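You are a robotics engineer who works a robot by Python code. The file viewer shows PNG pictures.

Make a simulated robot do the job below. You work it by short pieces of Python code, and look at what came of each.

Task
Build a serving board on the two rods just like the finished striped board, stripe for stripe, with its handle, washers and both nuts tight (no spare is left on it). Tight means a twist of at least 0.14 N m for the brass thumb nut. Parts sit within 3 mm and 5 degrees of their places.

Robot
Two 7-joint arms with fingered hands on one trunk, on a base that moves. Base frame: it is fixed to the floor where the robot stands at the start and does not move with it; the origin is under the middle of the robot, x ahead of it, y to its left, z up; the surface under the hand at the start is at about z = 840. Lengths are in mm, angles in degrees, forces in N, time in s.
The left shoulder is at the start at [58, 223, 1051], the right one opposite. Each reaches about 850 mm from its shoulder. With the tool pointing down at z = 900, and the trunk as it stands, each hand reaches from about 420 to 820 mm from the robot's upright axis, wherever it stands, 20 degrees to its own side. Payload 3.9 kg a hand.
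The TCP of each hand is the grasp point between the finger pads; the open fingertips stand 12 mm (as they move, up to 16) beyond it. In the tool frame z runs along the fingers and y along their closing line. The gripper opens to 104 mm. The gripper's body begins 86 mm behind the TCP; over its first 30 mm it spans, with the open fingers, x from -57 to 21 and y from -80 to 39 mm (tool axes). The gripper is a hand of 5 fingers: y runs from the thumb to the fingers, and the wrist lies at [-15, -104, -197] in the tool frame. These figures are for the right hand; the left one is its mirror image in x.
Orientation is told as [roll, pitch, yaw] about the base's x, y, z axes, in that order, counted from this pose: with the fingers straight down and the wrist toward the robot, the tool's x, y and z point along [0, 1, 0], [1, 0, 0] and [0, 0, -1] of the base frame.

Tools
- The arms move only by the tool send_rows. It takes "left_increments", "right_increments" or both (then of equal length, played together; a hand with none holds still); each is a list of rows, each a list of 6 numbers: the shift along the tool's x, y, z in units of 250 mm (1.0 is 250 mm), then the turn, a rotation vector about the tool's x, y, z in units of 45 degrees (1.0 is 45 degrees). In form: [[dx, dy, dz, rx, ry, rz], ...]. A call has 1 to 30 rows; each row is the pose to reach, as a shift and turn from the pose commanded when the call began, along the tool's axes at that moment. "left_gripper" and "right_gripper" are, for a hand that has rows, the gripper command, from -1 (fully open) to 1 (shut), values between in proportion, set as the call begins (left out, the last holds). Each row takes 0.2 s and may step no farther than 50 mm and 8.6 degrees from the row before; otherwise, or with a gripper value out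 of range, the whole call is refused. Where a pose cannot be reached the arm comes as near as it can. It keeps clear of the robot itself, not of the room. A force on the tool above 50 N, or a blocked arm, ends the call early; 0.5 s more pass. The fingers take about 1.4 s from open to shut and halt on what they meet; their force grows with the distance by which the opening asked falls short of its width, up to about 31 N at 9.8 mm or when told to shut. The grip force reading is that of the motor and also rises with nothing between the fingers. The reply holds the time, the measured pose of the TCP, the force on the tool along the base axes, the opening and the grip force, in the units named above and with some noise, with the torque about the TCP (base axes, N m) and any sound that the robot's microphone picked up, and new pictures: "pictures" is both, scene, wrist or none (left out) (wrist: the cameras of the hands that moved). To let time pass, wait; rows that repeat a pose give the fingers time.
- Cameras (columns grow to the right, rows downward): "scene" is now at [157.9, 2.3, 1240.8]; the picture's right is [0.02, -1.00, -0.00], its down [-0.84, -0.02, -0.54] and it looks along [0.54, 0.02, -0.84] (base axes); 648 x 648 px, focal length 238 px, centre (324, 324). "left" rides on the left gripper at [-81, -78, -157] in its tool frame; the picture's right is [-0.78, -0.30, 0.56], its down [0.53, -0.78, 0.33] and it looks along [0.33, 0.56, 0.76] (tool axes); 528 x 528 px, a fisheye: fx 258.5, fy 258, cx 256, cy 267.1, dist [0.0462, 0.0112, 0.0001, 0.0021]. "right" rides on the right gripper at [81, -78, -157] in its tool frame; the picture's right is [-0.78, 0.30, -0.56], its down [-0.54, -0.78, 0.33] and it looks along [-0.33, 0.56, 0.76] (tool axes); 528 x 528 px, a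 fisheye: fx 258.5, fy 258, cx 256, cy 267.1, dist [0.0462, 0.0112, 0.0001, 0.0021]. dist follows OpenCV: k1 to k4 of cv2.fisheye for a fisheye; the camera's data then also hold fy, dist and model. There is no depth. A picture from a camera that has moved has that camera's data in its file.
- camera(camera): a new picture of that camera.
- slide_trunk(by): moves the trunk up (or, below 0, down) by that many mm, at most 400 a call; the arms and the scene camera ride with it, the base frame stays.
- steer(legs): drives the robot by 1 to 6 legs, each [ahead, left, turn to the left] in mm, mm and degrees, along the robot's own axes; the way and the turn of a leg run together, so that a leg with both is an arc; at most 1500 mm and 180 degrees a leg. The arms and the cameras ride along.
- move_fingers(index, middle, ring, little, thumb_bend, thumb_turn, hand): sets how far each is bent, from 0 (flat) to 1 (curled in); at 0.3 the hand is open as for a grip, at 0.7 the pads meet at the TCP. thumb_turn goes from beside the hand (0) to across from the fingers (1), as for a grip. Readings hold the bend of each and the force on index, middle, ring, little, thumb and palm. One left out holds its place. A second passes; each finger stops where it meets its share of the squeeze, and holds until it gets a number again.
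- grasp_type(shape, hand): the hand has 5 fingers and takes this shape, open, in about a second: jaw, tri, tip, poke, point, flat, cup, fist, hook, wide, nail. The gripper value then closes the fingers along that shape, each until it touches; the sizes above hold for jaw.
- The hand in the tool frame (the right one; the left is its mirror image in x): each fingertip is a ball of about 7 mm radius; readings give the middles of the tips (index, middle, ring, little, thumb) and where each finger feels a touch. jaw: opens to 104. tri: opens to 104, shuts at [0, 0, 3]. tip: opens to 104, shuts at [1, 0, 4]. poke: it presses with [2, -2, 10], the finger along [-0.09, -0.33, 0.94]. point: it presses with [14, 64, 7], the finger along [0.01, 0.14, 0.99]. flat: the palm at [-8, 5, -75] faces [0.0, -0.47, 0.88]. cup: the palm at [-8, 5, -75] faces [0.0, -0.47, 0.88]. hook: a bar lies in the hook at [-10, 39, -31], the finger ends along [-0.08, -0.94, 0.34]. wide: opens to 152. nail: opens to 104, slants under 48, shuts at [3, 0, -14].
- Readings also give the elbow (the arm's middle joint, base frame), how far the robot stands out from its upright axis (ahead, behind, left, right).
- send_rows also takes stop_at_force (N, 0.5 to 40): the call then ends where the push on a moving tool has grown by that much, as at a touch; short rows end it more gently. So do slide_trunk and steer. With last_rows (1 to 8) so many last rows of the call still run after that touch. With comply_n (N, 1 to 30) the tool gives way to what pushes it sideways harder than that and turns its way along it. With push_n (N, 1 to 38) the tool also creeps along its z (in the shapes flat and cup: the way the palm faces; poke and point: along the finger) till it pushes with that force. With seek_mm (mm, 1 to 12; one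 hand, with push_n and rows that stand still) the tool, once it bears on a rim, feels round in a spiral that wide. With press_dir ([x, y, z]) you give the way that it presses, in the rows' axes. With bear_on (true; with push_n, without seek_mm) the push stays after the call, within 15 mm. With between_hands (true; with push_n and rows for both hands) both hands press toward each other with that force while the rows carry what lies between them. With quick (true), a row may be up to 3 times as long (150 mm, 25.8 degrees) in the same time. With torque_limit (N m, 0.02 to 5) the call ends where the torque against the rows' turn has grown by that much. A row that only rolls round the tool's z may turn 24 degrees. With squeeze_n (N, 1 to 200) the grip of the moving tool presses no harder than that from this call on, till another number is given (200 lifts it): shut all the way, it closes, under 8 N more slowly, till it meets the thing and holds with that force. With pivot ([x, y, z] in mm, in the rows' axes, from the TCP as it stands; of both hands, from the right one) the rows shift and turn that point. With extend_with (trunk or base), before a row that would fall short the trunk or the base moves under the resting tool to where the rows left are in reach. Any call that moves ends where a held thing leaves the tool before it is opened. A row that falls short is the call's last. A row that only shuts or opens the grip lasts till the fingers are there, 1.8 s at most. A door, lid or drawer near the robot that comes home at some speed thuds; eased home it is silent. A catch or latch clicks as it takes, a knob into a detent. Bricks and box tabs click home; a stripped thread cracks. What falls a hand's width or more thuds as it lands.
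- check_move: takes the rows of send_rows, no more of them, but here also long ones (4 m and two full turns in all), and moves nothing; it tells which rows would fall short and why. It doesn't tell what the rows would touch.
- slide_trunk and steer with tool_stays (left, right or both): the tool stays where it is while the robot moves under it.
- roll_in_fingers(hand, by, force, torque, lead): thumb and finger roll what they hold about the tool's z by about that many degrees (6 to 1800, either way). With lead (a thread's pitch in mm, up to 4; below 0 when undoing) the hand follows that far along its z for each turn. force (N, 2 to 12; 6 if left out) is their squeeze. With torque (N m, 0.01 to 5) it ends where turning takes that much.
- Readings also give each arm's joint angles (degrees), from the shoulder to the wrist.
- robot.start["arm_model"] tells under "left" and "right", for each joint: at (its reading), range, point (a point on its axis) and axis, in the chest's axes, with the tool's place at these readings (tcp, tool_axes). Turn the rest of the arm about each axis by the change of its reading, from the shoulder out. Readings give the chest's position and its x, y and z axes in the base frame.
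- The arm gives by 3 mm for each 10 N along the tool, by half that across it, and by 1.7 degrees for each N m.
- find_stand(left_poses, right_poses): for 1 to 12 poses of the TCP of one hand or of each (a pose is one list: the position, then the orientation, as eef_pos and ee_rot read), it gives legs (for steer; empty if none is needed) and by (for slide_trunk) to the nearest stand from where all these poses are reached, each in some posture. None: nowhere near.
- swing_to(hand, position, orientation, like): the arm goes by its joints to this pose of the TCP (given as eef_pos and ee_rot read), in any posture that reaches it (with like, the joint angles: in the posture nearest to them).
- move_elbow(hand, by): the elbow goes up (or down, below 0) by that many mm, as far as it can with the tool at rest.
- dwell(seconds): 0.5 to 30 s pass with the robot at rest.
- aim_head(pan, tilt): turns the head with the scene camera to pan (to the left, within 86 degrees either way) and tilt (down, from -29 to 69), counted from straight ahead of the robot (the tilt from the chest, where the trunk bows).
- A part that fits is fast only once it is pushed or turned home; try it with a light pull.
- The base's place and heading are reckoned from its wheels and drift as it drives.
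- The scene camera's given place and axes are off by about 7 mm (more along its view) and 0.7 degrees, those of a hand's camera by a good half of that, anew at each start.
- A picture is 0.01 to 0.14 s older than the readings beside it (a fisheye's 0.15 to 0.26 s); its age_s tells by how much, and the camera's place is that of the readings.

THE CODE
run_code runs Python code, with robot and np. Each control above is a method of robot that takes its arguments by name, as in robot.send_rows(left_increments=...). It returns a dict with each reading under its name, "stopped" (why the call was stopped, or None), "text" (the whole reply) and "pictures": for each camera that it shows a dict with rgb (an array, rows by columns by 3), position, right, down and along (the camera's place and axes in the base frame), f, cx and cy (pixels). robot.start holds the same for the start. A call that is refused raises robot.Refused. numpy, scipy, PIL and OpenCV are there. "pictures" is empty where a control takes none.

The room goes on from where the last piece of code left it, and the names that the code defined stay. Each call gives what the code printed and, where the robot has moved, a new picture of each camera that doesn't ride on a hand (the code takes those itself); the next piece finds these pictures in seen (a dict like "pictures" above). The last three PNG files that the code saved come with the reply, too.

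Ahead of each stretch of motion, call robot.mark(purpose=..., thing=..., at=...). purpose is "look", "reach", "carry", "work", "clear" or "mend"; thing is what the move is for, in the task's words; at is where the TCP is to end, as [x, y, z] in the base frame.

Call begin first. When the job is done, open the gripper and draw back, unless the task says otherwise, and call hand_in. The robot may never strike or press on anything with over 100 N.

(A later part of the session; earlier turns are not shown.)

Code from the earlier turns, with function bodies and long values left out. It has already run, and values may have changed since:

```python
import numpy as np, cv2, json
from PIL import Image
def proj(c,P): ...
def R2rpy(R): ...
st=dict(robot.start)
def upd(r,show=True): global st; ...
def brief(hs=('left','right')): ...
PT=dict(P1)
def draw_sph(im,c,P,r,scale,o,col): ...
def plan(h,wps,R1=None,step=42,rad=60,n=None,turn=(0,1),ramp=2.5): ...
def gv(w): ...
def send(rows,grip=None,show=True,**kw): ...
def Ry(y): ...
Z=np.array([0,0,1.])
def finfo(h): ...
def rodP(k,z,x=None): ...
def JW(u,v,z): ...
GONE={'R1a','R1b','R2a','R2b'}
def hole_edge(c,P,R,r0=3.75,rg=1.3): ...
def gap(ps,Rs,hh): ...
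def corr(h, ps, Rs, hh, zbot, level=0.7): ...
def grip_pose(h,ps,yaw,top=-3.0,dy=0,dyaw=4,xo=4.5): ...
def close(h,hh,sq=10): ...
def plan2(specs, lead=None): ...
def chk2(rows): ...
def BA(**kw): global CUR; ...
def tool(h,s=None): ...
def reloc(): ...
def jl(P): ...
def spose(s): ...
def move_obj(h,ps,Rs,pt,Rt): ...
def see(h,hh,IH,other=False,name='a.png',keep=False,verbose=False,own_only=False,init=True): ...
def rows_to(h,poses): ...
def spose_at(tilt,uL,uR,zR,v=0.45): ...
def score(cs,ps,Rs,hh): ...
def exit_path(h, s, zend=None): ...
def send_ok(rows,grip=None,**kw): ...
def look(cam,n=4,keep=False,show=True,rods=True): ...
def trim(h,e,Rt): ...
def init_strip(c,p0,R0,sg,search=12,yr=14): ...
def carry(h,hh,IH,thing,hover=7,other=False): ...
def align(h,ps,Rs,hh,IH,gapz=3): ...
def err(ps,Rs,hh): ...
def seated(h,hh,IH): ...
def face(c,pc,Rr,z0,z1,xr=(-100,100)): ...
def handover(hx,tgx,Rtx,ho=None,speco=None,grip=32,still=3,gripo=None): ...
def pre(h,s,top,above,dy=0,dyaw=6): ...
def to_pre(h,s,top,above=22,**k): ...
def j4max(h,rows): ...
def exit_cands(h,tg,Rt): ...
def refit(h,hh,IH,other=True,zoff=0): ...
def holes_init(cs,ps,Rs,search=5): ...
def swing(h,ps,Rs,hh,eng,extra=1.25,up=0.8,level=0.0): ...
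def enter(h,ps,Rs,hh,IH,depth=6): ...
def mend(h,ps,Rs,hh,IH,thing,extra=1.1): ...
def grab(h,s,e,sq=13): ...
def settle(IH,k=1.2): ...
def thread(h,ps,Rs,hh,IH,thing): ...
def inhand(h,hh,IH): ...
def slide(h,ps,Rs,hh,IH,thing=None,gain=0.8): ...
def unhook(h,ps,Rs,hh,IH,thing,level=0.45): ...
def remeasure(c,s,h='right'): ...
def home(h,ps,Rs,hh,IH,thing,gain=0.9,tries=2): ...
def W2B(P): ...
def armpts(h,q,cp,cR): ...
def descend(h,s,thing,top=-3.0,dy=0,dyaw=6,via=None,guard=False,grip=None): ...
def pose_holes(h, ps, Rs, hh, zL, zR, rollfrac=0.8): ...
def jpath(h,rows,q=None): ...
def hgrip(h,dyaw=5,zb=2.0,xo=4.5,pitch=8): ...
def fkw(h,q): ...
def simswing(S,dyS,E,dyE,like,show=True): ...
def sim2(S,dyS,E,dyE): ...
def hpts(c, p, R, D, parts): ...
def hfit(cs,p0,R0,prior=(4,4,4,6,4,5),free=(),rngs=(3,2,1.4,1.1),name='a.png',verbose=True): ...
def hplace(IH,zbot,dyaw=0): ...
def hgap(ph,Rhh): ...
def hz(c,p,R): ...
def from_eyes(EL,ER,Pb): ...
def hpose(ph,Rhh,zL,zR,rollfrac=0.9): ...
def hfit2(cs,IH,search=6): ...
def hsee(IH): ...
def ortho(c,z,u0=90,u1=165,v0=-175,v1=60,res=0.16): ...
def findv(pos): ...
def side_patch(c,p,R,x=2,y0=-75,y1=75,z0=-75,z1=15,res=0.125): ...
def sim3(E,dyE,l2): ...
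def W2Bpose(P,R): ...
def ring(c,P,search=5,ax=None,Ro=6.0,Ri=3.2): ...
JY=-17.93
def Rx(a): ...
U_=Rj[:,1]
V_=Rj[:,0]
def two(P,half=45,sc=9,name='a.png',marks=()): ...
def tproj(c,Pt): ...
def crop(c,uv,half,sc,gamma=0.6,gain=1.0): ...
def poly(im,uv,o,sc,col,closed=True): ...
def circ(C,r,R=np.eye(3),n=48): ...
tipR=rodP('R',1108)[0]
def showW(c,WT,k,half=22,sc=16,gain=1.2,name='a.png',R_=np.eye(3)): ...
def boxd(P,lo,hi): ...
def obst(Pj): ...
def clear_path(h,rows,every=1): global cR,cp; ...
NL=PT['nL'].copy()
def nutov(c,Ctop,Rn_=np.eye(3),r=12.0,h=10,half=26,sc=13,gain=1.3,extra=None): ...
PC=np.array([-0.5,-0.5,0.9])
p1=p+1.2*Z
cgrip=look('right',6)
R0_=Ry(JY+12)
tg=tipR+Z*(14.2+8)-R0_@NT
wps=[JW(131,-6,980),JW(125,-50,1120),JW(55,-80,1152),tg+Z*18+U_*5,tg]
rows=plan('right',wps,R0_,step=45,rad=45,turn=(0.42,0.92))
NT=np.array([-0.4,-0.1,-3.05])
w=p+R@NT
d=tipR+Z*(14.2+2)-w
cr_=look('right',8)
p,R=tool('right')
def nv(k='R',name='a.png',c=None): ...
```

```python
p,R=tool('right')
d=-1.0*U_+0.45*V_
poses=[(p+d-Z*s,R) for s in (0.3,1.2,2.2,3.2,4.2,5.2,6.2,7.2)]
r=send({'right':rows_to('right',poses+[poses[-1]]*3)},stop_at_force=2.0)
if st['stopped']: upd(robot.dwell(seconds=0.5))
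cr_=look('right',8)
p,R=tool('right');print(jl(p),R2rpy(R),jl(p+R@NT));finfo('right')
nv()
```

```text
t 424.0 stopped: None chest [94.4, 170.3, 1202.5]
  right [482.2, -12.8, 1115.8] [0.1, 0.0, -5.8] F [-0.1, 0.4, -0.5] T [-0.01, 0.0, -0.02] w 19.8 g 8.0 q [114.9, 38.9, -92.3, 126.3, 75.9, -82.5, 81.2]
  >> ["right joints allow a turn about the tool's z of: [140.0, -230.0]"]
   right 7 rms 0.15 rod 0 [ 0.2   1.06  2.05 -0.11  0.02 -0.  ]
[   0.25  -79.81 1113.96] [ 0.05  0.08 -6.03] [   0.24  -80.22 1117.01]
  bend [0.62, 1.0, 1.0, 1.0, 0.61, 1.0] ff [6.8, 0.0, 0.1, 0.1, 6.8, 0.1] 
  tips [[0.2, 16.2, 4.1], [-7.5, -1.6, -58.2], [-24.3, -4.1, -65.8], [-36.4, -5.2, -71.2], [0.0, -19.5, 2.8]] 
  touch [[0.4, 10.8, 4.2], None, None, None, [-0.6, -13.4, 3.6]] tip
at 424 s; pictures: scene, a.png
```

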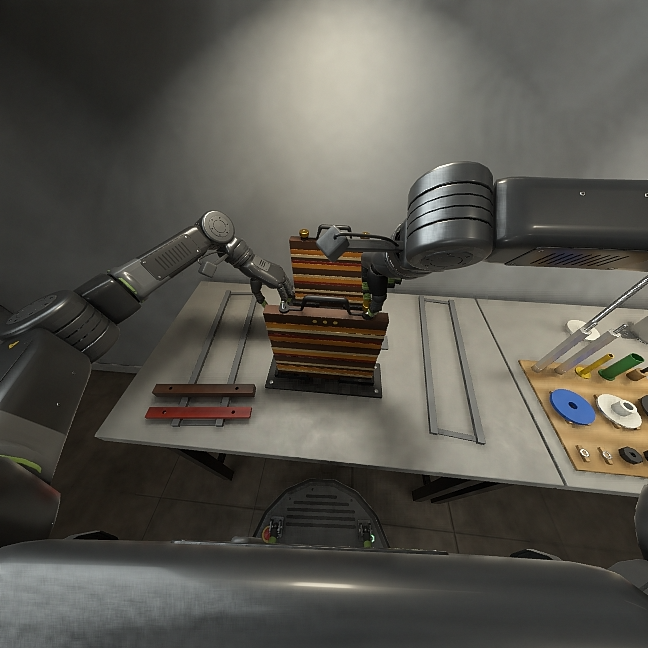

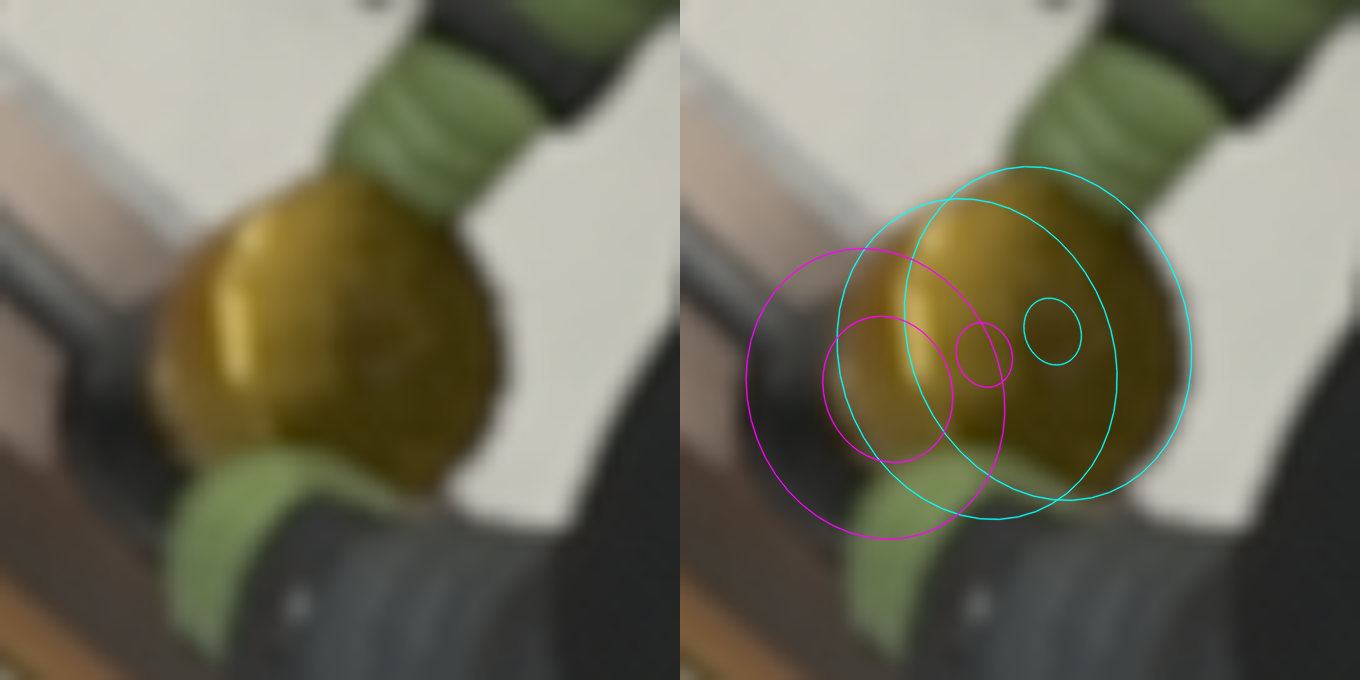

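```python
p,R=tool('right')
d=-0.15*U_+0.15*V_
poses=[(p+d-Z*s,R) for s in (1,2,3,4,5,6,7,8)]
r=send({'right':rows_to('right',poses+[poses[-1]]*3)},stop_at_force=2.0)
if st['stopped']: upd(robot.dwell(seconds=0.5))
cr_=look('right',8)
p,R=tool('right');print(jl(p),R2rpy(R),jl(p+R@NT));finfo('right')
nv()
```

```text
t 426.0 stopped: stopped in row 8 (right hand): the force on the tool changed by as much as was asked; the commanded pose now lies on the row's line, as far along as the tool got chest [94.2, 170.2, 1202.5]
  right [483.2, -12.7, 1110.3] [0.1, 0.0, -5.8] F [-0.9, -0.4, 0.9] T [-0.01, 0.0, 0.02] w 20.0 g 8.0 q [114.3, 38.8, -92.6, 126.5, 75.0, -82.3, 81.6]
  >> ["right joints allow a turn about the tool's z of: [140.0, -230.0]", "stopped in row 8 (right hand): the force on the tool changed by as much as was asked; the commanded pose now lies on the row's line, as far along as the tool got"]
t 426.5 stopped: None chest [94.1, 170.2, 1202.5]
  left [681.1, 167.0, 960.0] [0.1, 0.2, -107.5] F [0.3, 0.1, -0.2] T [0.03, 0.0, 0.02] w 26.8 g 0.0 q [77.2, 32.3, -71.3, 65.4, 107.5, -78.0, -64.8]
  right [483.0, -12.6, 1110.3] [0.1, 0.0, -5.8] F [-0.4, -0.1, 1.2] T [0.03, 0.01, -0.02] w 20.0 g 8.1 q [114.3, 38.8, -92.6, 126.6, 75.0, -82.3, 81.6]
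   right 7 rms 0.09 rod 0 [ 0.25  0.77  1.16 -0.16  0.06  0.  ]
[   0.55  -79.23 1109.3 ] [ 0.01  0.09 -6.07] [   0.54  -79.64 1112.35]
  bend [0.62, 1.0, 1.0, 1.0, 0.61, 1.0] ff [6.8, 0.1, 0.0, 0.0, 7.3, 0.0] 
  tips [[0.2, 16.2, 4.1], [-7.5, -1.6, -58.2], [-24.3, -4.1, -65.8], [-36.4, -5.2, -71.2], [0.0, -19.5, 2.8]] 
  touch [[0.4, 11.1, 4.5], None, None, None, [-1.2, -13.2, 2.6]] tip
at 427 s; pictures: scene, a.png
```

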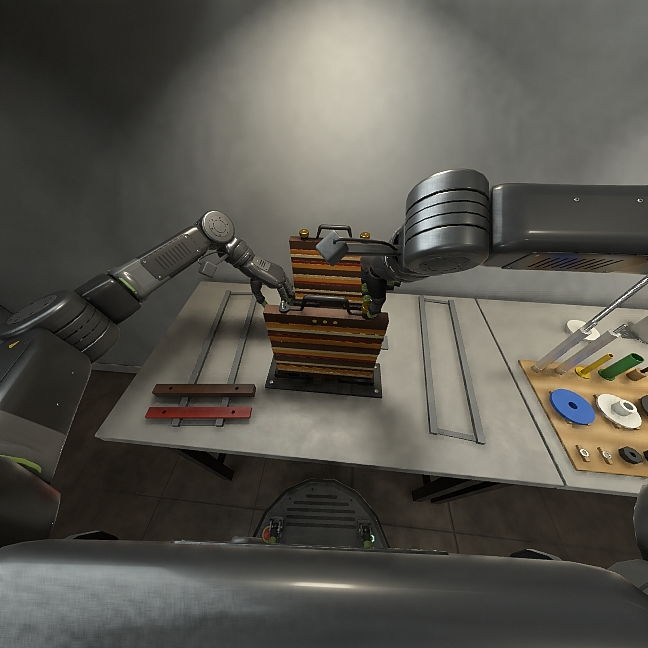

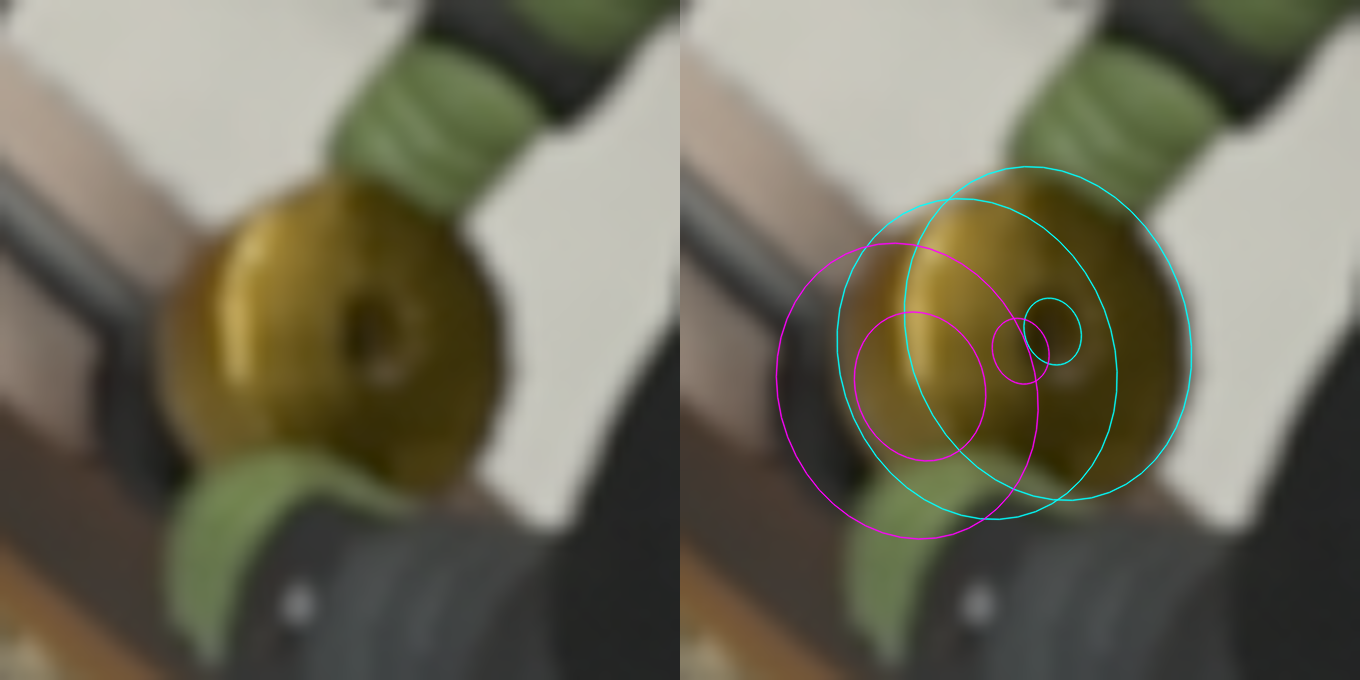

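```python
p,R=tool('right')
robot.mark(purpose='work',thing='brass thumb nut on the right rod',at=(p-5*Z).round(0).tolist())
def extra(r): return [l for l in r['text'].split('\n') if not any(l.startswith(x) for x in('left_','right_','time','trunk travel','robot x','stands out','chest','head pan'))]
r=upd(robot.roll_in_fingers(hand='right',by=720,lead=1.0,torque=0.2),False);brief(['right']);print(extra(r));finfo('right')
cr_=look('right',8)
p,R=tool('right');print(jl(p),R2rpy(R),jl(p+R@NT))
def nv2(k,zt,name='a.png',c=None):
    c=cr_ if c is None else c
    Image.fromarray(nutov(c,rodP(k,zt)[0],r=12.5,half=34,sc=10,gain=1.0,extra=[(rodP(k,1108)[0],2.5),(rodP(k,1091.6)[0],12)])).save(name)
nv2('R',1110.4)
```

```text
t 464.5 stopped: None chest [94.3, 170.3, 1202.5]
  right [482.7, -13.8, 1107.2] [0.1, 0.0, -5.8] F [-0.3, -0.1, 0.7] T [-0.01, 0.01, 0.0] w 27.7 g 0.0 q [114.1, 38.8, -92.7, 126.7, 74.7, -82.3, 81.8]
['fingers rolled: 723.0', 'strokes: 19']
  bend [0.6, 0.95, 0.97, 0.99, 0.61, 1.0] ff [0.0, 0.0, 0.0, 0.1, 0.1, 0.0] 
  tips [[6.2, 20.2, 5.2], [-8.1, -3.3, -51.2], [-24.7, -5.3, -58.7], [-36.7, -7.4, -65.8], [-7.2, -20.6, 3.2]] 
  touch None tip
   right 6 rms 0.10 rod 0 [-0.24  0.02  0.57 -0.12  0.06  0.03]
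[   0.63  -79.35 1106.64] [ 0.04  0.05 -6.07] [   0.62  -79.76 1109.69]
at 464 s; pictures: scene, a.png
```

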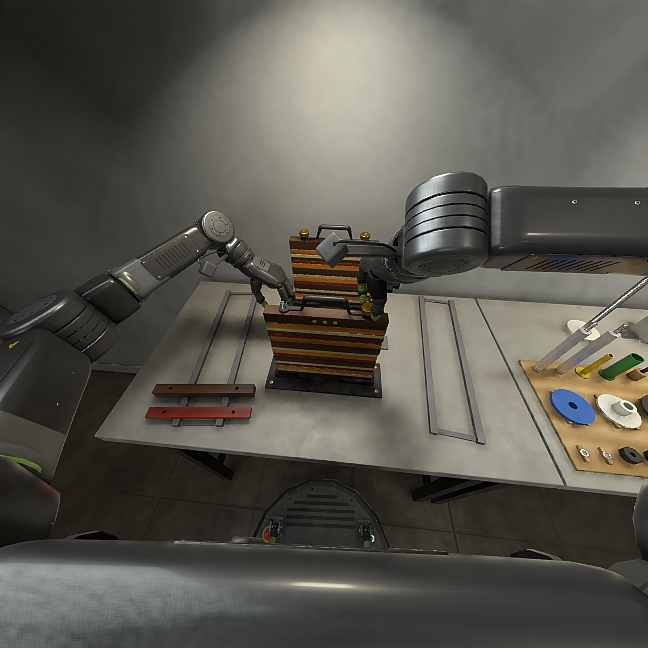

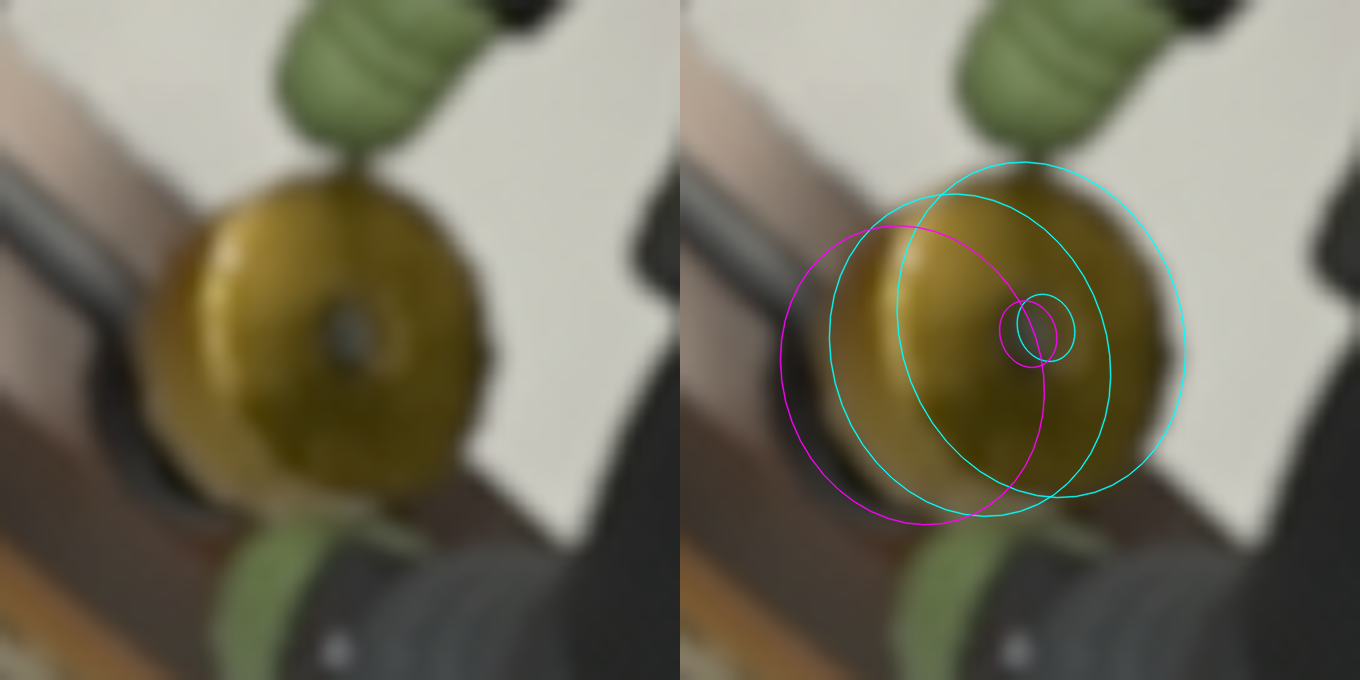

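```python
r=upd(robot.roll_in_fingers(hand='right',by=1080,lead=1.0,torque=0.2),False);brief(['right']);print(extra(r));finfo('right')
cr_=look('right',8)
p,R=tool('right');print(jl(p),R2rpy(R),jl(p+R@NT))
nv2('R',1107.5)
```

```text
t 503.0 stopped: the twist at the wrist rose to the torque asked for chest [95.8, 170.6, 1201.0]
  right [482.6, -13.1, 1104.6] [0.0, 0.2, -72.5] F [-0.2, 0.6, -0.6] T [-0.05, 0.0, 0.05] w 25.7 g 0.0 q [114.4, 17.8, -95.2, 109.5, 90.7, -115.5, 144.1]
['fingers rolled: 425.0', 'strokes: 11', 'stopped: the twist at the wrist rose to the torque asked for']
  bend [0.61, 1.0, 1.0, 1.0, 0.59, 1.0] ff [0.8, 0.0, 0.0, 0.0, 1.3, 0.0] 
  tips [[1.0, 17.9, 4.2], [-8.4, -1.6, -59.4], [-25.2, -3.7, -65.7], [-37.3, -4.5, -70.9], [-2.7, -20.7, 1.0]] 
  touch [[-0.9, 11.6, 4.3], None, None, None, [-0.4, -12.7, 1.9]] tip
   right 7 rms 0.12 rod 0 [-0.27 -0.73 -1.16  0.07  0.12  0.01]
[   1.05  -78.07 1105.83] [ -0.07   0.08 -72.67] [   0.68  -78.22 1108.88]
at 503 s; pictures: scene, a.png
```

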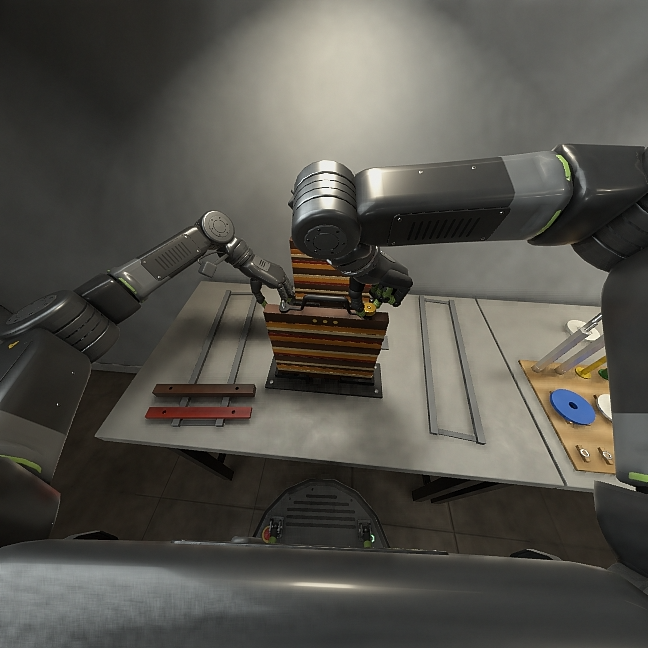

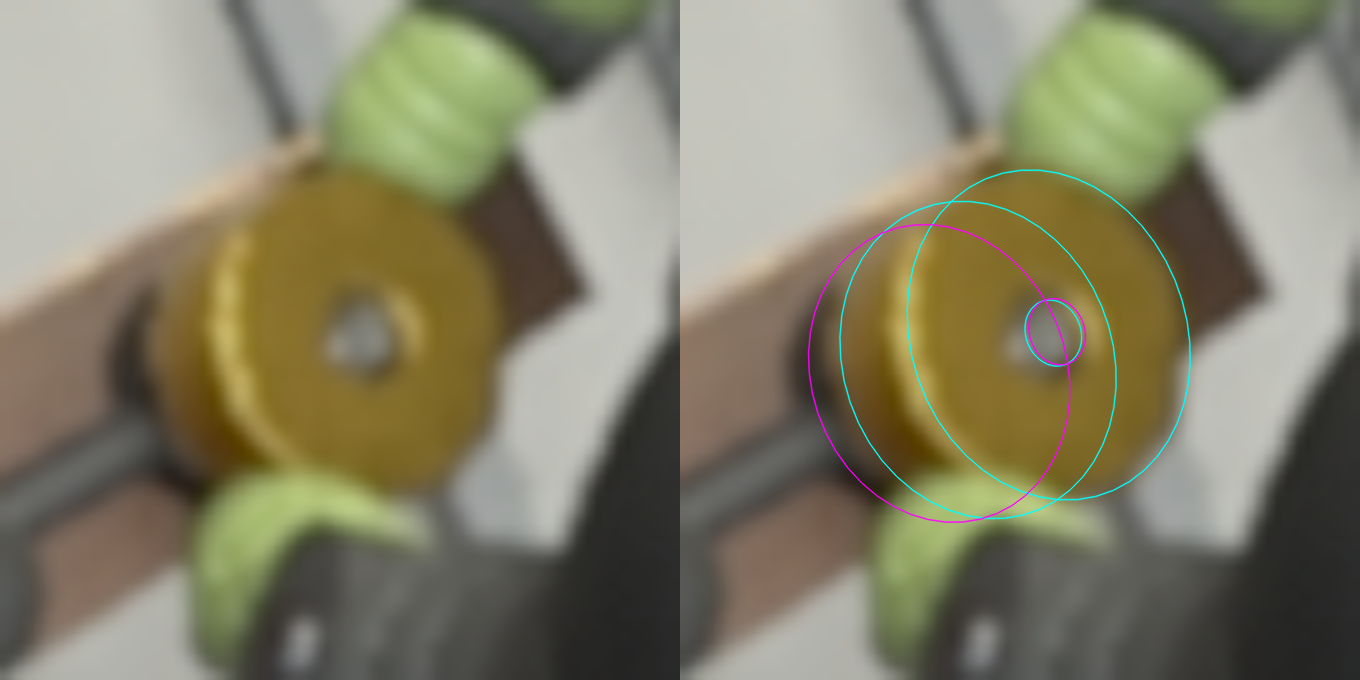

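```python
p,R=tool('right')
Rc=Ry(JY+15);Cn=rodP('R',1105.4)[0]   # pinch centre goes on the axis
PCz=np.array([-0.5,-0.5,0])
tg=rodP('R',1104.6)[0]-Rc@PCz
rows=[[0]*6]+plan('right',[tg],Rc)
print(len(rows),chk2({'right':rows})[:200])
robot.mark(purpose='work',thing='brass thumb nut on the right rod',at=tg.round(0).tolist())
r=send_ok({'right':rows+[rows[-1]]*3},{'right':gv(38)},stop_at_force=6)
finfo('right')
cr_=look('right',8)
p,R=tool('right');print(jl(p),R2rpy(R),R.T@(rodP('R',1107.4)[0]-p))
nv2('R',1107.4)
```

```text
13 every row is in reach
right fingertips at the last pose, as now bent (base frame): [[499.0, -15.0, 1100.0], [479.0, -23.0, 1163.0], [476.0, -40.0, 1170.0], [474.0, -52.0, 1175.0], [461.0, -16.0, 1102.
t 506.6 stopped: None chest [94.9, 170.3, 1200.6]
  right [482.2, -15.7, 1104.9] [0.5, -0.4, -3.0] F [0.3, 0.1, 0.0] T [-0.01, -0.01, 0.0] w 38.0 g 0.1 q [119.2, 40.3, -98.7, 127.6, 75.7, -75.6, 79.8]
  >> ["right joints allow a turn about the tool's z of: [140.0, -230.0]"]
  bend [0.55, 0.93, 0.95, 0.96, 0.57, 1.0] ff [0.0, 0.1, 0.0, 0.0, 0.0, 0.0] 
  tips [[0.1, 25.9, 3.9], [-9.2, -4.2, -47.4], [-25.2, -7.0, -55.6], [-35.7, -8.1, -62.1], [0.6, -27.2, 2.8]] 
  touch None tip
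   right 8 rms 0.17 rod 0 [-0.1   0.83  0.15 -0.01  0.08 -0.15]
[   0.41  -81.8  1104.63] [ 0.35 -0.39 -3.07] [ 1.9   0.09 -2.75]
at 507 s; pictures: scene, a.png
```

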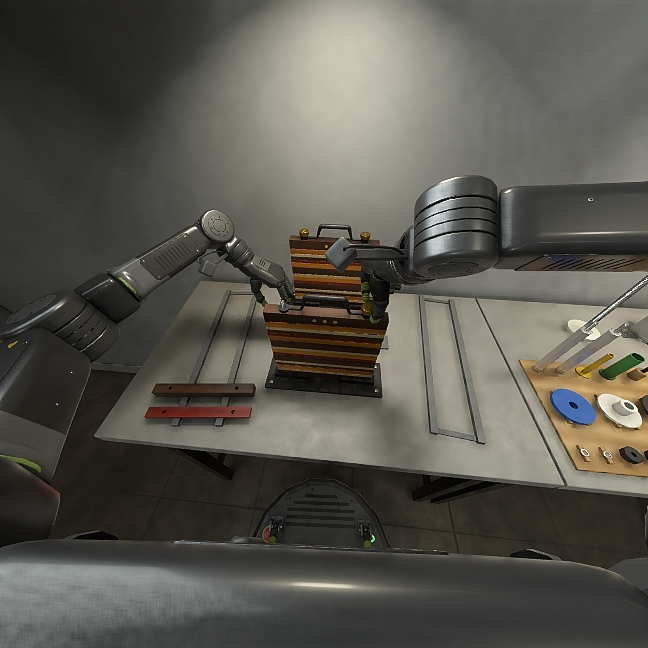

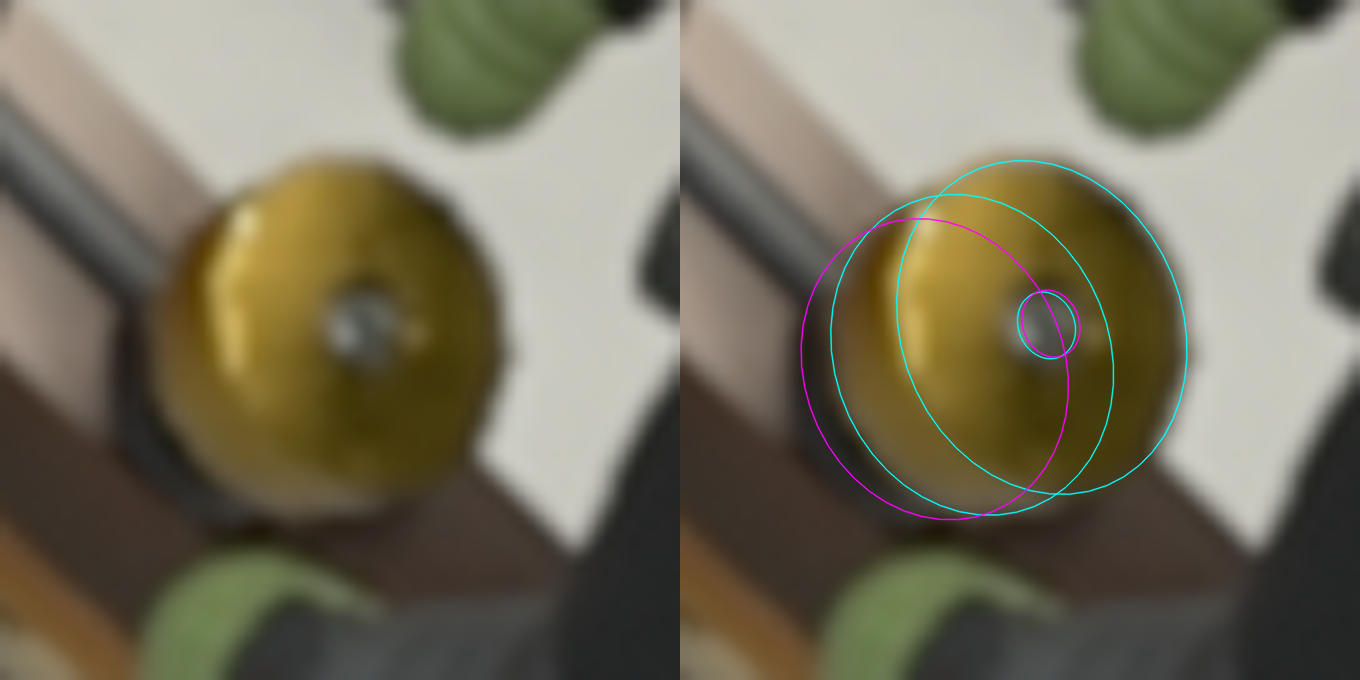

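```python
row=[2.3/250,0.4/250,0,0,0,0]
r=send({'right':[row]*5},{'right':1},squeeze_n=22)
finfo('right');T0=np.array(st['right_torque']);F0=np.array(st['right_wrist_force'])
if np.linalg.norm(F0)<8:
    rows=[[0,0,0,0,0,a/45] for a in np.arange(1,21)*2.0]
    r=send({'right':rows},torque_limit=0.2)
    finfo('right')
    r=upd(robot.dwell(seconds=0.6),False);brief(['right'])
cr_=look('right',8);nv2('R',1107.4)
```

```text
t 508.6 stopped: None chest [94.7, 170.0, 1200.6]
  right [482.1, -14.3, 1103.9] [0.4, -0.4, -2.9] F [-1.3, -1.8, 0.4] T [-0.03, -0.03, -0.05] w 15.9 g 22.1 q [119.1, 39.8, -98.7, 127.6, 75.6, -75.8, 80.5]
  >> ["right joints allow a turn about the tool's z of: [140.0, -230.0]"]
  bend [0.62, 0.99, 1.0, 1.0, 0.63, 1.0] ff [20.8, 0.0, 0.0, 0.0, 21.5, 0.0] 
  tips [[0.7, 16.1, 3.7], [-8.5, -2.9, -55.5], [-25.3, -8.0, -64.3], [-35.5, -6.6, -69.1], [-0.4, -17.5, 2.9]] 
  touch [[1.1, 11.9, 4.3], None, None, None, [-0.4, -12.0, 3.3]] tip
t 511.7 stopped: stopped in row 11 (right hand): the torque grew by the amount asked; the commanded pose is now the measured one chest [94.9, 171.4, 1204.2]
  right [481.4, -12.3, 1104.0] [0.5, -0.2, -22.0] F [0.4, 0.4, -1.0] T [-0.01, 0.0, 0.26] w 15.2 g 21.9 q [120.5, 32.6, -100.0, 125.9, 76.7, -86.8, 101.2]
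  >> ["right joints allow a turn about the tool's z of: [120.0, -250.0]", 'stopped in row 11 (right hand): the torque grew by the amount asked; the commanded pose is now the measured one']
  bend [0.63, 1.0, 1.0, 1.0, 0.63, 1.0] ff [24.1, 0.1, 0.1, 0.0, 24.1, 0.0] 
  tips [[0.7, 16.1, 3.7], [-7.9, -1.5, -58.7], [-25.1, -3.8, -66.2], [-37.1, -5.9, -70.1], [-4.0, -16.3, 4.1]] 
  touch [[-1.6, 12.3, 3.7], None, None, None, [-3.8, -11.8, 3.4]] tip
t 512.3 stopped: None chest [94.8, 171.1, 1204.2]
  right [481.1, -13.9, 1104.1] [0.4, -0.1, -22.0] F [0.0, -0.2, 0.1] T [-0.02, 0.0, 0.22] w 15.2 g 21.8 q [120.5, 32.7, -100.0, 125.9, 76.7, -86.8, 101.0]
   right 7 rms 0.11 rod 0 [-1.12 -0.69  0.03  0.01  0.06 -0.04]
at 512 s; pictures: scene, a.png
```

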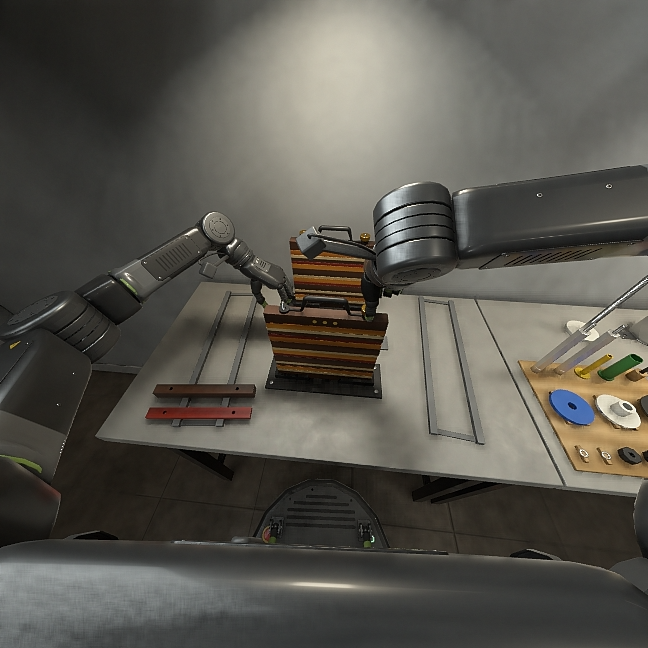

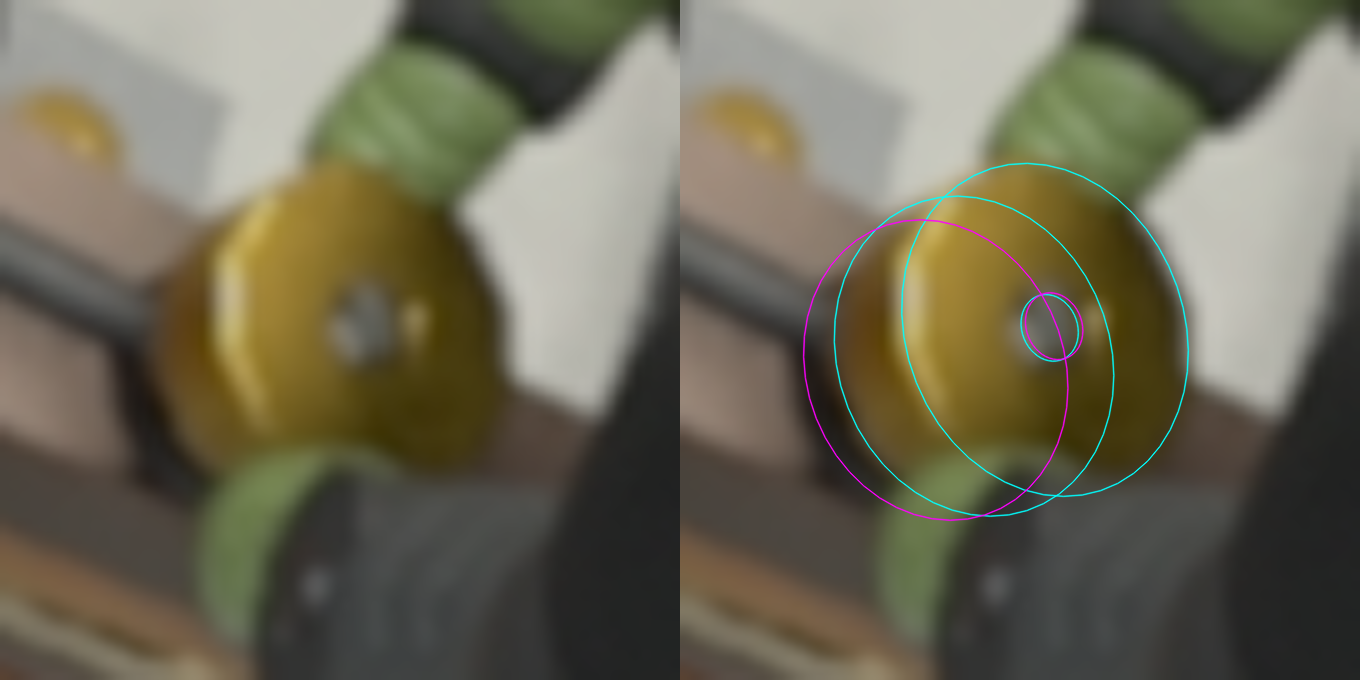

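```python
GONE.add('wL')
cl=look('left',8)
Q,s=ring(cl,JW(133,26,848.7),search=8);print(None if Q is None else jl(Q),s)
Image.fromarray(ortho(cl,848.2,95,160,-30,55,0.1)).save('a.png')
p,R=tool('left');print(jl(p),R2rpy(R))
```

```text
left 8 rms 0.23 rod 0 [-1.36  1.34  0.1  -0.02  0.04 -0.04]
[135.44  28.85 848.7 ] 0.8659191727638245
[136.8  154.17 960.86] [   0.05    0.22 -107.63]
at 512 s; pictures: a.png
```

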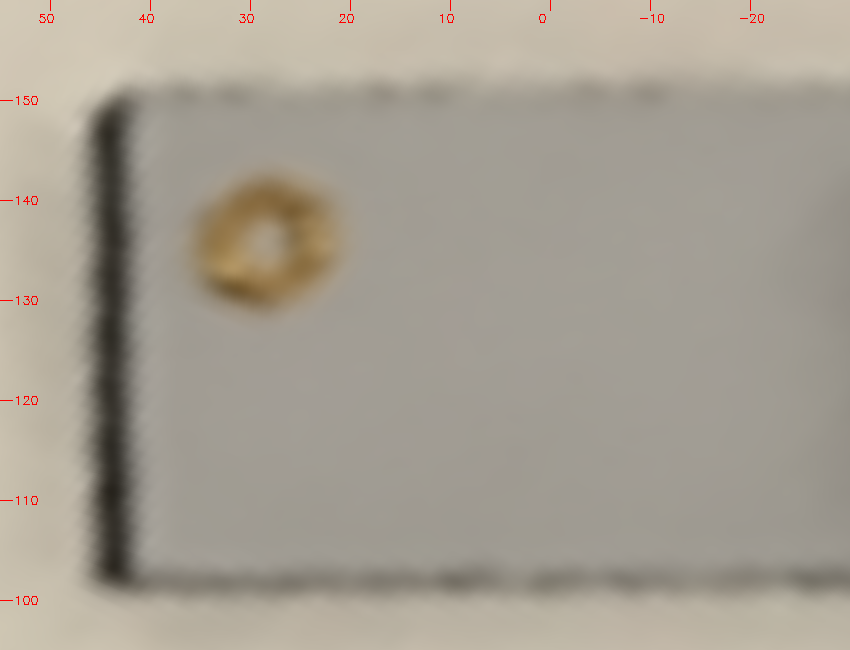

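```python
WL=JW(135.3,28.9,848.7);NR=PT['nR'].copy()
RL=Ry(JY-92);Rn=Ry(JY+75)
tl=WL-2*V_-RL@[-2.0,-0.8,0];tl[2]=852
robot.mark(purpose='reach',thing='left washer',at=tl.round(0).tolist())
upd(robot.grasp_type(shape='nail',hand='left'),False)
p,R=tool('right')
tr=NR-Rn@PC;tr[2]=882
specs={'right':dict(wps=[p+Z*42,JW(95,-125,1140),JW(119,-143,1000),tr],R1=Rn,step=45,rad=35,turn=(0.1,0.55)),
       'left':dict(wps=[np.r_[tl[:2],900]+V_*15,tl],R1=RL,step=30,rad=40)}
rows=plan2(specs,lead={'right':2,'left':6})
print(len(rows['right']),chk2(rows)[:100])
clear_path('right',rows['right'],2);clear_path('left',rows['left'],4)
```

```text
28 every row is in reach
left fingertips at the last pose, as now bent (base frame): [[625.0, -11.0, 84
[  -1.  -80. 1104.] q [ 120.   33. -100.  126.   76.  -87.  101.] e0.0 fore 204 cam 149 body 58 elbow [-113. -389. 1339.]
[  -1.  -80. 1109.] q [ 121.   33. -100.  125.   77.  -87.  100.] e0.0 fore 208 cam 154 body 60 elbow [-114. -389. 1341.]
[   5.  -83. 1135.] q [123.  34. -98. 123.  80. -88.  96.] e0.0 fore 228 cam 175 body 73 elbow [-121. -393. 1350.]
[  32.  -95. 1144.] q [121.  40. -97. 119.  80. -80.  78.] e0.0 fore 235 cam 180 body 74 elbow [-131. -422. 1334.]
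[  61. -109. 1142.] q [117.  45. -96. 114.  83. -71.  54.] e0.0 fore 241 cam 176 body 76 elbow [-138. -445. 1310.]
[  88. -122. 1133.] q [112.  47. -94. 106.  90. -64.  29.] e0.0 fore 244 cam 172 body 83 elbow [-138. -456. 1287.]
[ 101. -130. 1105.] q [106.  48. -92. 101.  98. -60.   5.] e0.0 fore 234 cam 160 body 66 elbow [-134. -460. 1261.]
[ 106. -134. 1073.] q [ 99.  48. -89.  95. 106. -61. -18.] e0.0 fore 225 cam 145 body 67 elbow [-126. -456. 1236.]
[ 112. -138. 1042.] q [ 94.  46. -88.  90. 111. -62. -32.] e0.0 fore 214 cam 134 body 68 elbow [-119. -451. 1217.]
[ 116. -141. 1010.] q [ 91.  46. -89.  89. 110. -59. -34.] e0.0 fore 197 cam 111 body 64 elbow [-119. -451. 1203.]
[ 119. -143.  978.] q [ 88.  46. -90.  88. 109. -56. -36.] e0.0 fore 182 cam 92 body 62 elbow [-119. -450. 1189.]
[ 119. -143.  946.] q [ 85.  46. -91.  87. 107. -53. -38.] e0.0 fore 168 cam 79 body 62 elbow [-118. -448. 1176.]
[ 118. -142.  914.] q [ 81.  45. -92.  86. 107. -50. -40.] e0.0 fore 160 cam 77 body 62 elbow [-118. -445. 1161.]
[ 118. -142.  887.] q [ 79.  44. -92.  84. 106. -48. -42.] e0.0 fore 157 cam 77 body 62 elbow [-117. -441. 1149.]
[135. 153. 961.] q [ 77.  32. -71.  64. 107. -78. -65.] e0.0 fore 174 cam 122 body 60 elbow [-129.  375. 1140.]
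[135. 153. 961.] q [ 77.  32. -71.  64. 107. -78. -65.] e0.0 fore 174 cam 122 body 60 elbow [-129.  375. 1140.]
[135. 138. 953.] q [ 76.  30. -72.  64. 107. -77. -65.] e0.0 fore 160 cam 107 body 60 elbow [-126.  367. 1135.]
[136. 107. 936.] q [ 75.  27. -73.  64. 105. -74. -63.] e0.0 fore 136 cam 79 body 59 elbow [-118.  350. 1127.]
[137.  77. 919.] q [ 74.  23. -74.  62. 104. -72. -63.] e0.0 fore 116 cam 57 body 59 elbow [-111.  330. 1119.]
[137.  49. 898.] q [ 73.  19. -75.  59. 103. -70. -63.] e0.0 fore 102 cam 47 body 56 elbow [-105.  309. 1109.]
[137.  31. 869.] q [ 71.  16. -76.  55. 102. -67. -65.] e0.0 fore 86 cam 47 body 55 elbow [-104.  290. 1096.]
at 513 s; pictures: scene
```

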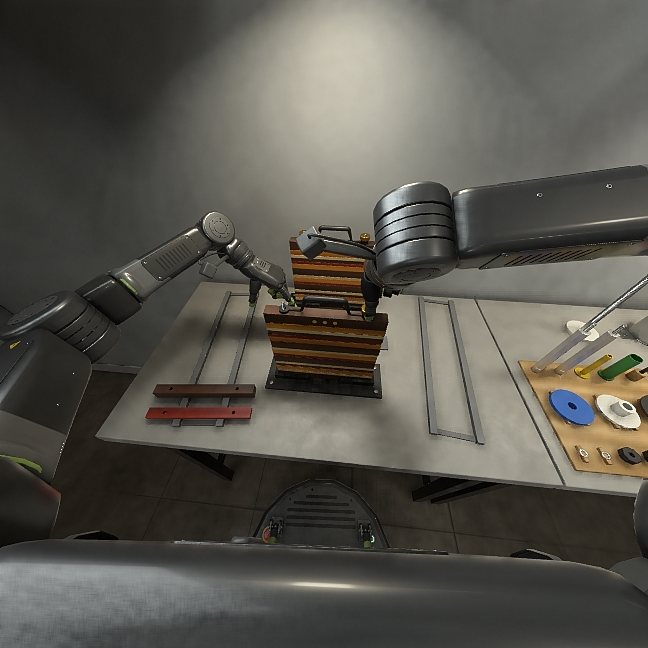

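```python
rows={h:r_+[r_[-1]]*2 for h,r_ in rows.items()}
robot.mark(purpose='reach',thing='left washer and second brass thumb nut',at=tl.round(0).tolist())
r=send_ok(rows,{'right':gv(40),'left':gv(15)})
finfo('left')
cl=look('left',8);cr_=look('right',6)
p,R=tool('left');print('L',jl(p),R2rpy(R),jl(cl['position']));tips=np.array(st['left_fingertips']);print(jl(p+R@tips[0]),jl(p+R@tips[4]))
Q,s=ring(cl,WL,search=5);print(None if Q is None else jl(Q),s)
p2,R2=tool('right');print('R',jl(p2),R2rpy(R2))
Image.fromarray(ortho(cl,848.2,115,165,-5,55,0.08)).save('a.png')
im,o=crop(cl,tproj(cl,[-2,0,-8])[0],34,10)
draw_sph(im,cl,p+R@tips[0],7,10,o,(255,0,255));draw_sph(im,cl,p+R@tips[4],7,10,o,(255,0,255))
im2,o=crop(cr_,proj(cr_,WL+Z*8)[0],34,10)
draw_sph(im2,cr_,p+R@tips[0],7,10,o,(255,0,255));draw_sph(im2,cr_,p+R@tips[4],7,10,o,(255,0,255));poly(im2,proj(cr_,circ(WL,6)),o,10,(0,255,255))
Image.fromarray(np.hstack([im,im2])).save('b.png')
```

```text
t 521.0 stopped: None chest [93.7, 168.1, 1203.6]
  right [575.1, -110.0, 882.1] [-0.2, 0.1, 57.0] F [0.4, 0.2, 0.7] T [-0.01, 0.0, 0.0] w 38.5 g 0.0 q [79.6, 44.1, -94.2, 85.0, 106.2, -46.3, -41.1]
  left [645.0, 44.2, 852.2] [0.0, 0.0, -109.9] F [0.2, 0.8, 0.2] T [-0.01, 0.0, 0.01] w 14.7 g 0.0 q [69.2, 14.6, -75.3, 54.1, 101.3, -66.6, -66.6]
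  >> ["left joints allow a turn about the tool's z of: [30.0, -190.0]", "right joints allow a turn about the tool's z of: [200.0, -130.0]"]
  bend [0.73, 0.93, 0.95, 0.96, 0.5, 1.0] ff [0.0, 0.0, 0.1, 0.0, 0.1, 0.0] 
  tips [[-2.7, 15.1, -13.4], [8.8, -3.4, -48.2], [25.4, -6.4, -55.5], [35.9, -7.4, -61.2], [-3.3, -15.5, -15.3]] 
  touch None nail
   left 2 rms 0.00 rod 0 [0. 0. 0. 0. 0. 0.]
   right 6 rms 0.15 rod 0 [ 0.2   1.7  -0.71 -0.07 -0.06 -0.02]
L [137.48  25.73 852.2 ] [   0.      0.   -110.06] [  66.84  101.4  1001.06]
[134.22  10.75 865.6 ] [134.76  41.35 867.5 ]
[133.66  28.38 848.7 ] 0.7051507234573364
R [ 118.24 -144.5   882.05] [-0.19  0.19 56.83]
at 521 s; pictures: scene, a.png, b.png
```

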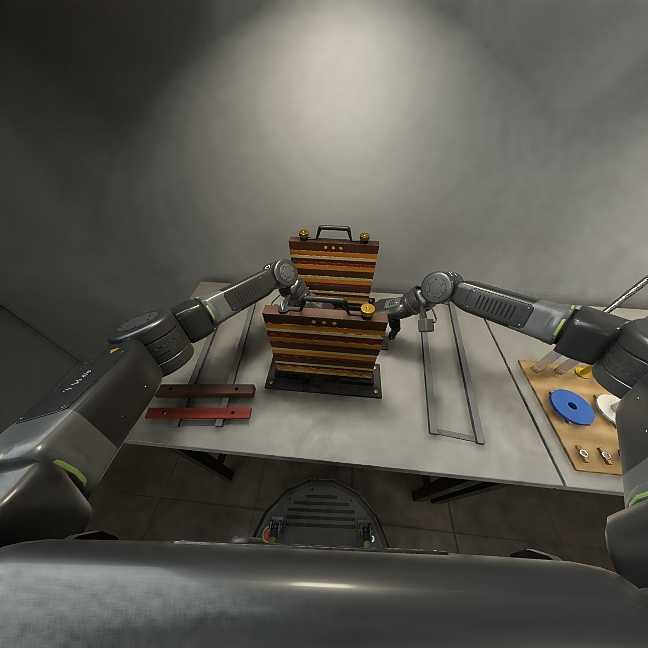

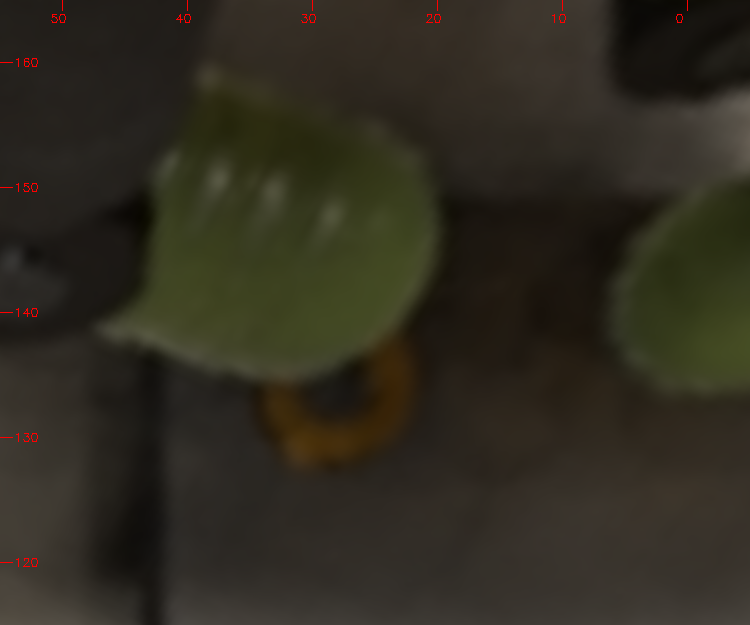

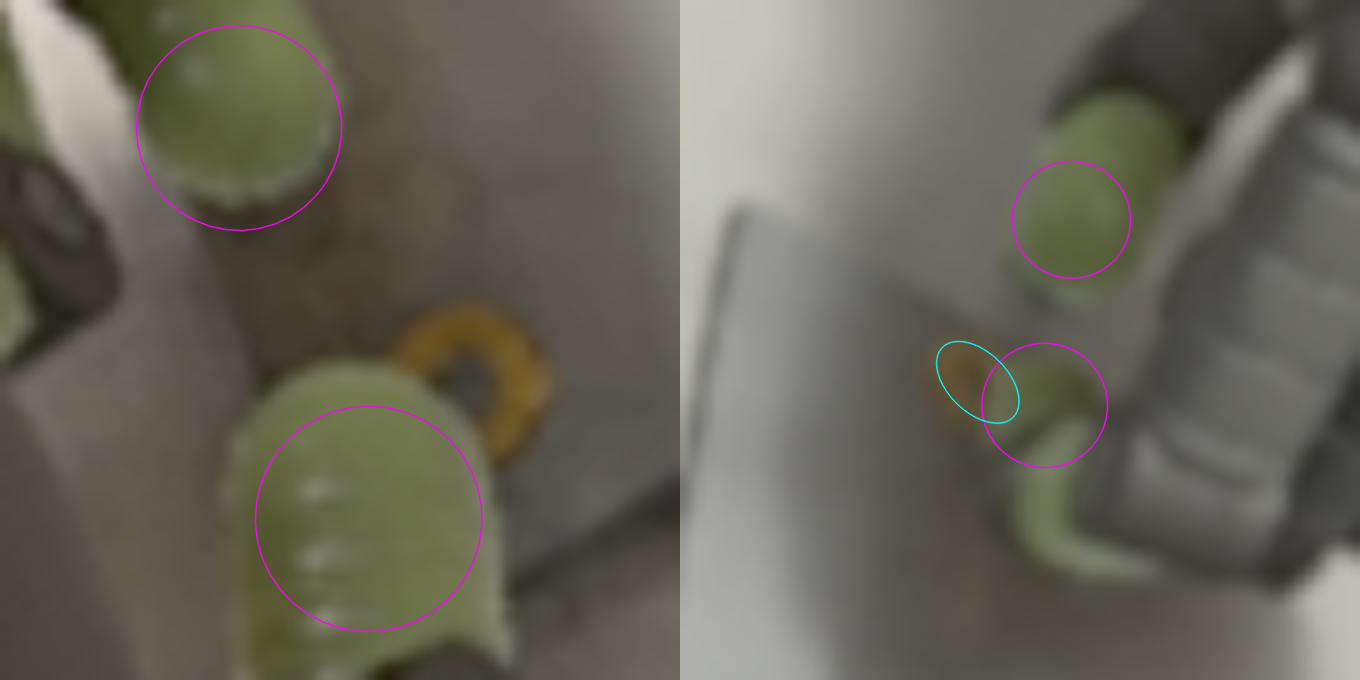

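```python
p,R=tool('left')
d=1.6*V_-0.3*U_-9.5*Z
robot.mark(purpose='reach',thing='left washer',at=(p+d-3*Z).round(0).tolist())
r=send({'left':rows_to('left',[(p+d*[0.8,0.8,0.35],R),(p+d*[1,1,0.75],R),(p+d,R)]+[(p+d,R)]*3)},stop_at_force=3)
finfo('left')
cl=look('left',8)
p,R=tool('left');print('L',jl(p),R2rpy(R),jl(cl['position']));tips=np.array(st['left_fingertips']);print(jl(p+R@tips[0]),jl(p+R@tips[4]))
Q,s=ring(cl,WL,search=5);print(None if Q is None else jl(Q),s)
im=ortho(cl,848.2,115,165,-5,55,0.08);Image.fromarray((255*(im/255.)**0.65).astype(np.uint8)).save('a.png')
```

```text
t 522.5 stopped: None chest [93.7, 168.2, 1203.6]
  left [643.1, 44.6, 841.5] [0.0, 0.0, -109.9] F [0.0, 0.0, -1.4] T [-0.03, -0.01, 0.01] w 14.7 g 0.1 q [68.3, 14.3, -75.1, 53.2, 101.1, -66.1, -67.7]
  >> ["left joints allow a turn about the tool's z of: [20.0, -190.0]"]
  bend [0.73, 0.93, 0.95, 0.96, 0.5, 1.0] ff [0.0, 0.0, 0.1, 0.0, 0.0, 0.0] 
  tips [[-2.7, 15.1, -13.4], [8.8, -3.4, -48.2], [25.4, -6.4, -55.5], [35.9, -7.4, -61.2], [-3.3, -15.5, -15.3]] 
  touch None nail
   left 2 rms 0.00 rod 0 [0. 0. 0. 0. 0. 0.]
L [135.55  25.54 841.5 ] [   0.      0.   -110.06] [ 64.91 101.2  990.36]
[132.29  10.55 854.9 ] [132.83  41.15 856.8 ]
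[132.02  27.52 848.7 ] 0.71290522813797
at 522 s; pictures: scene, a.png
```

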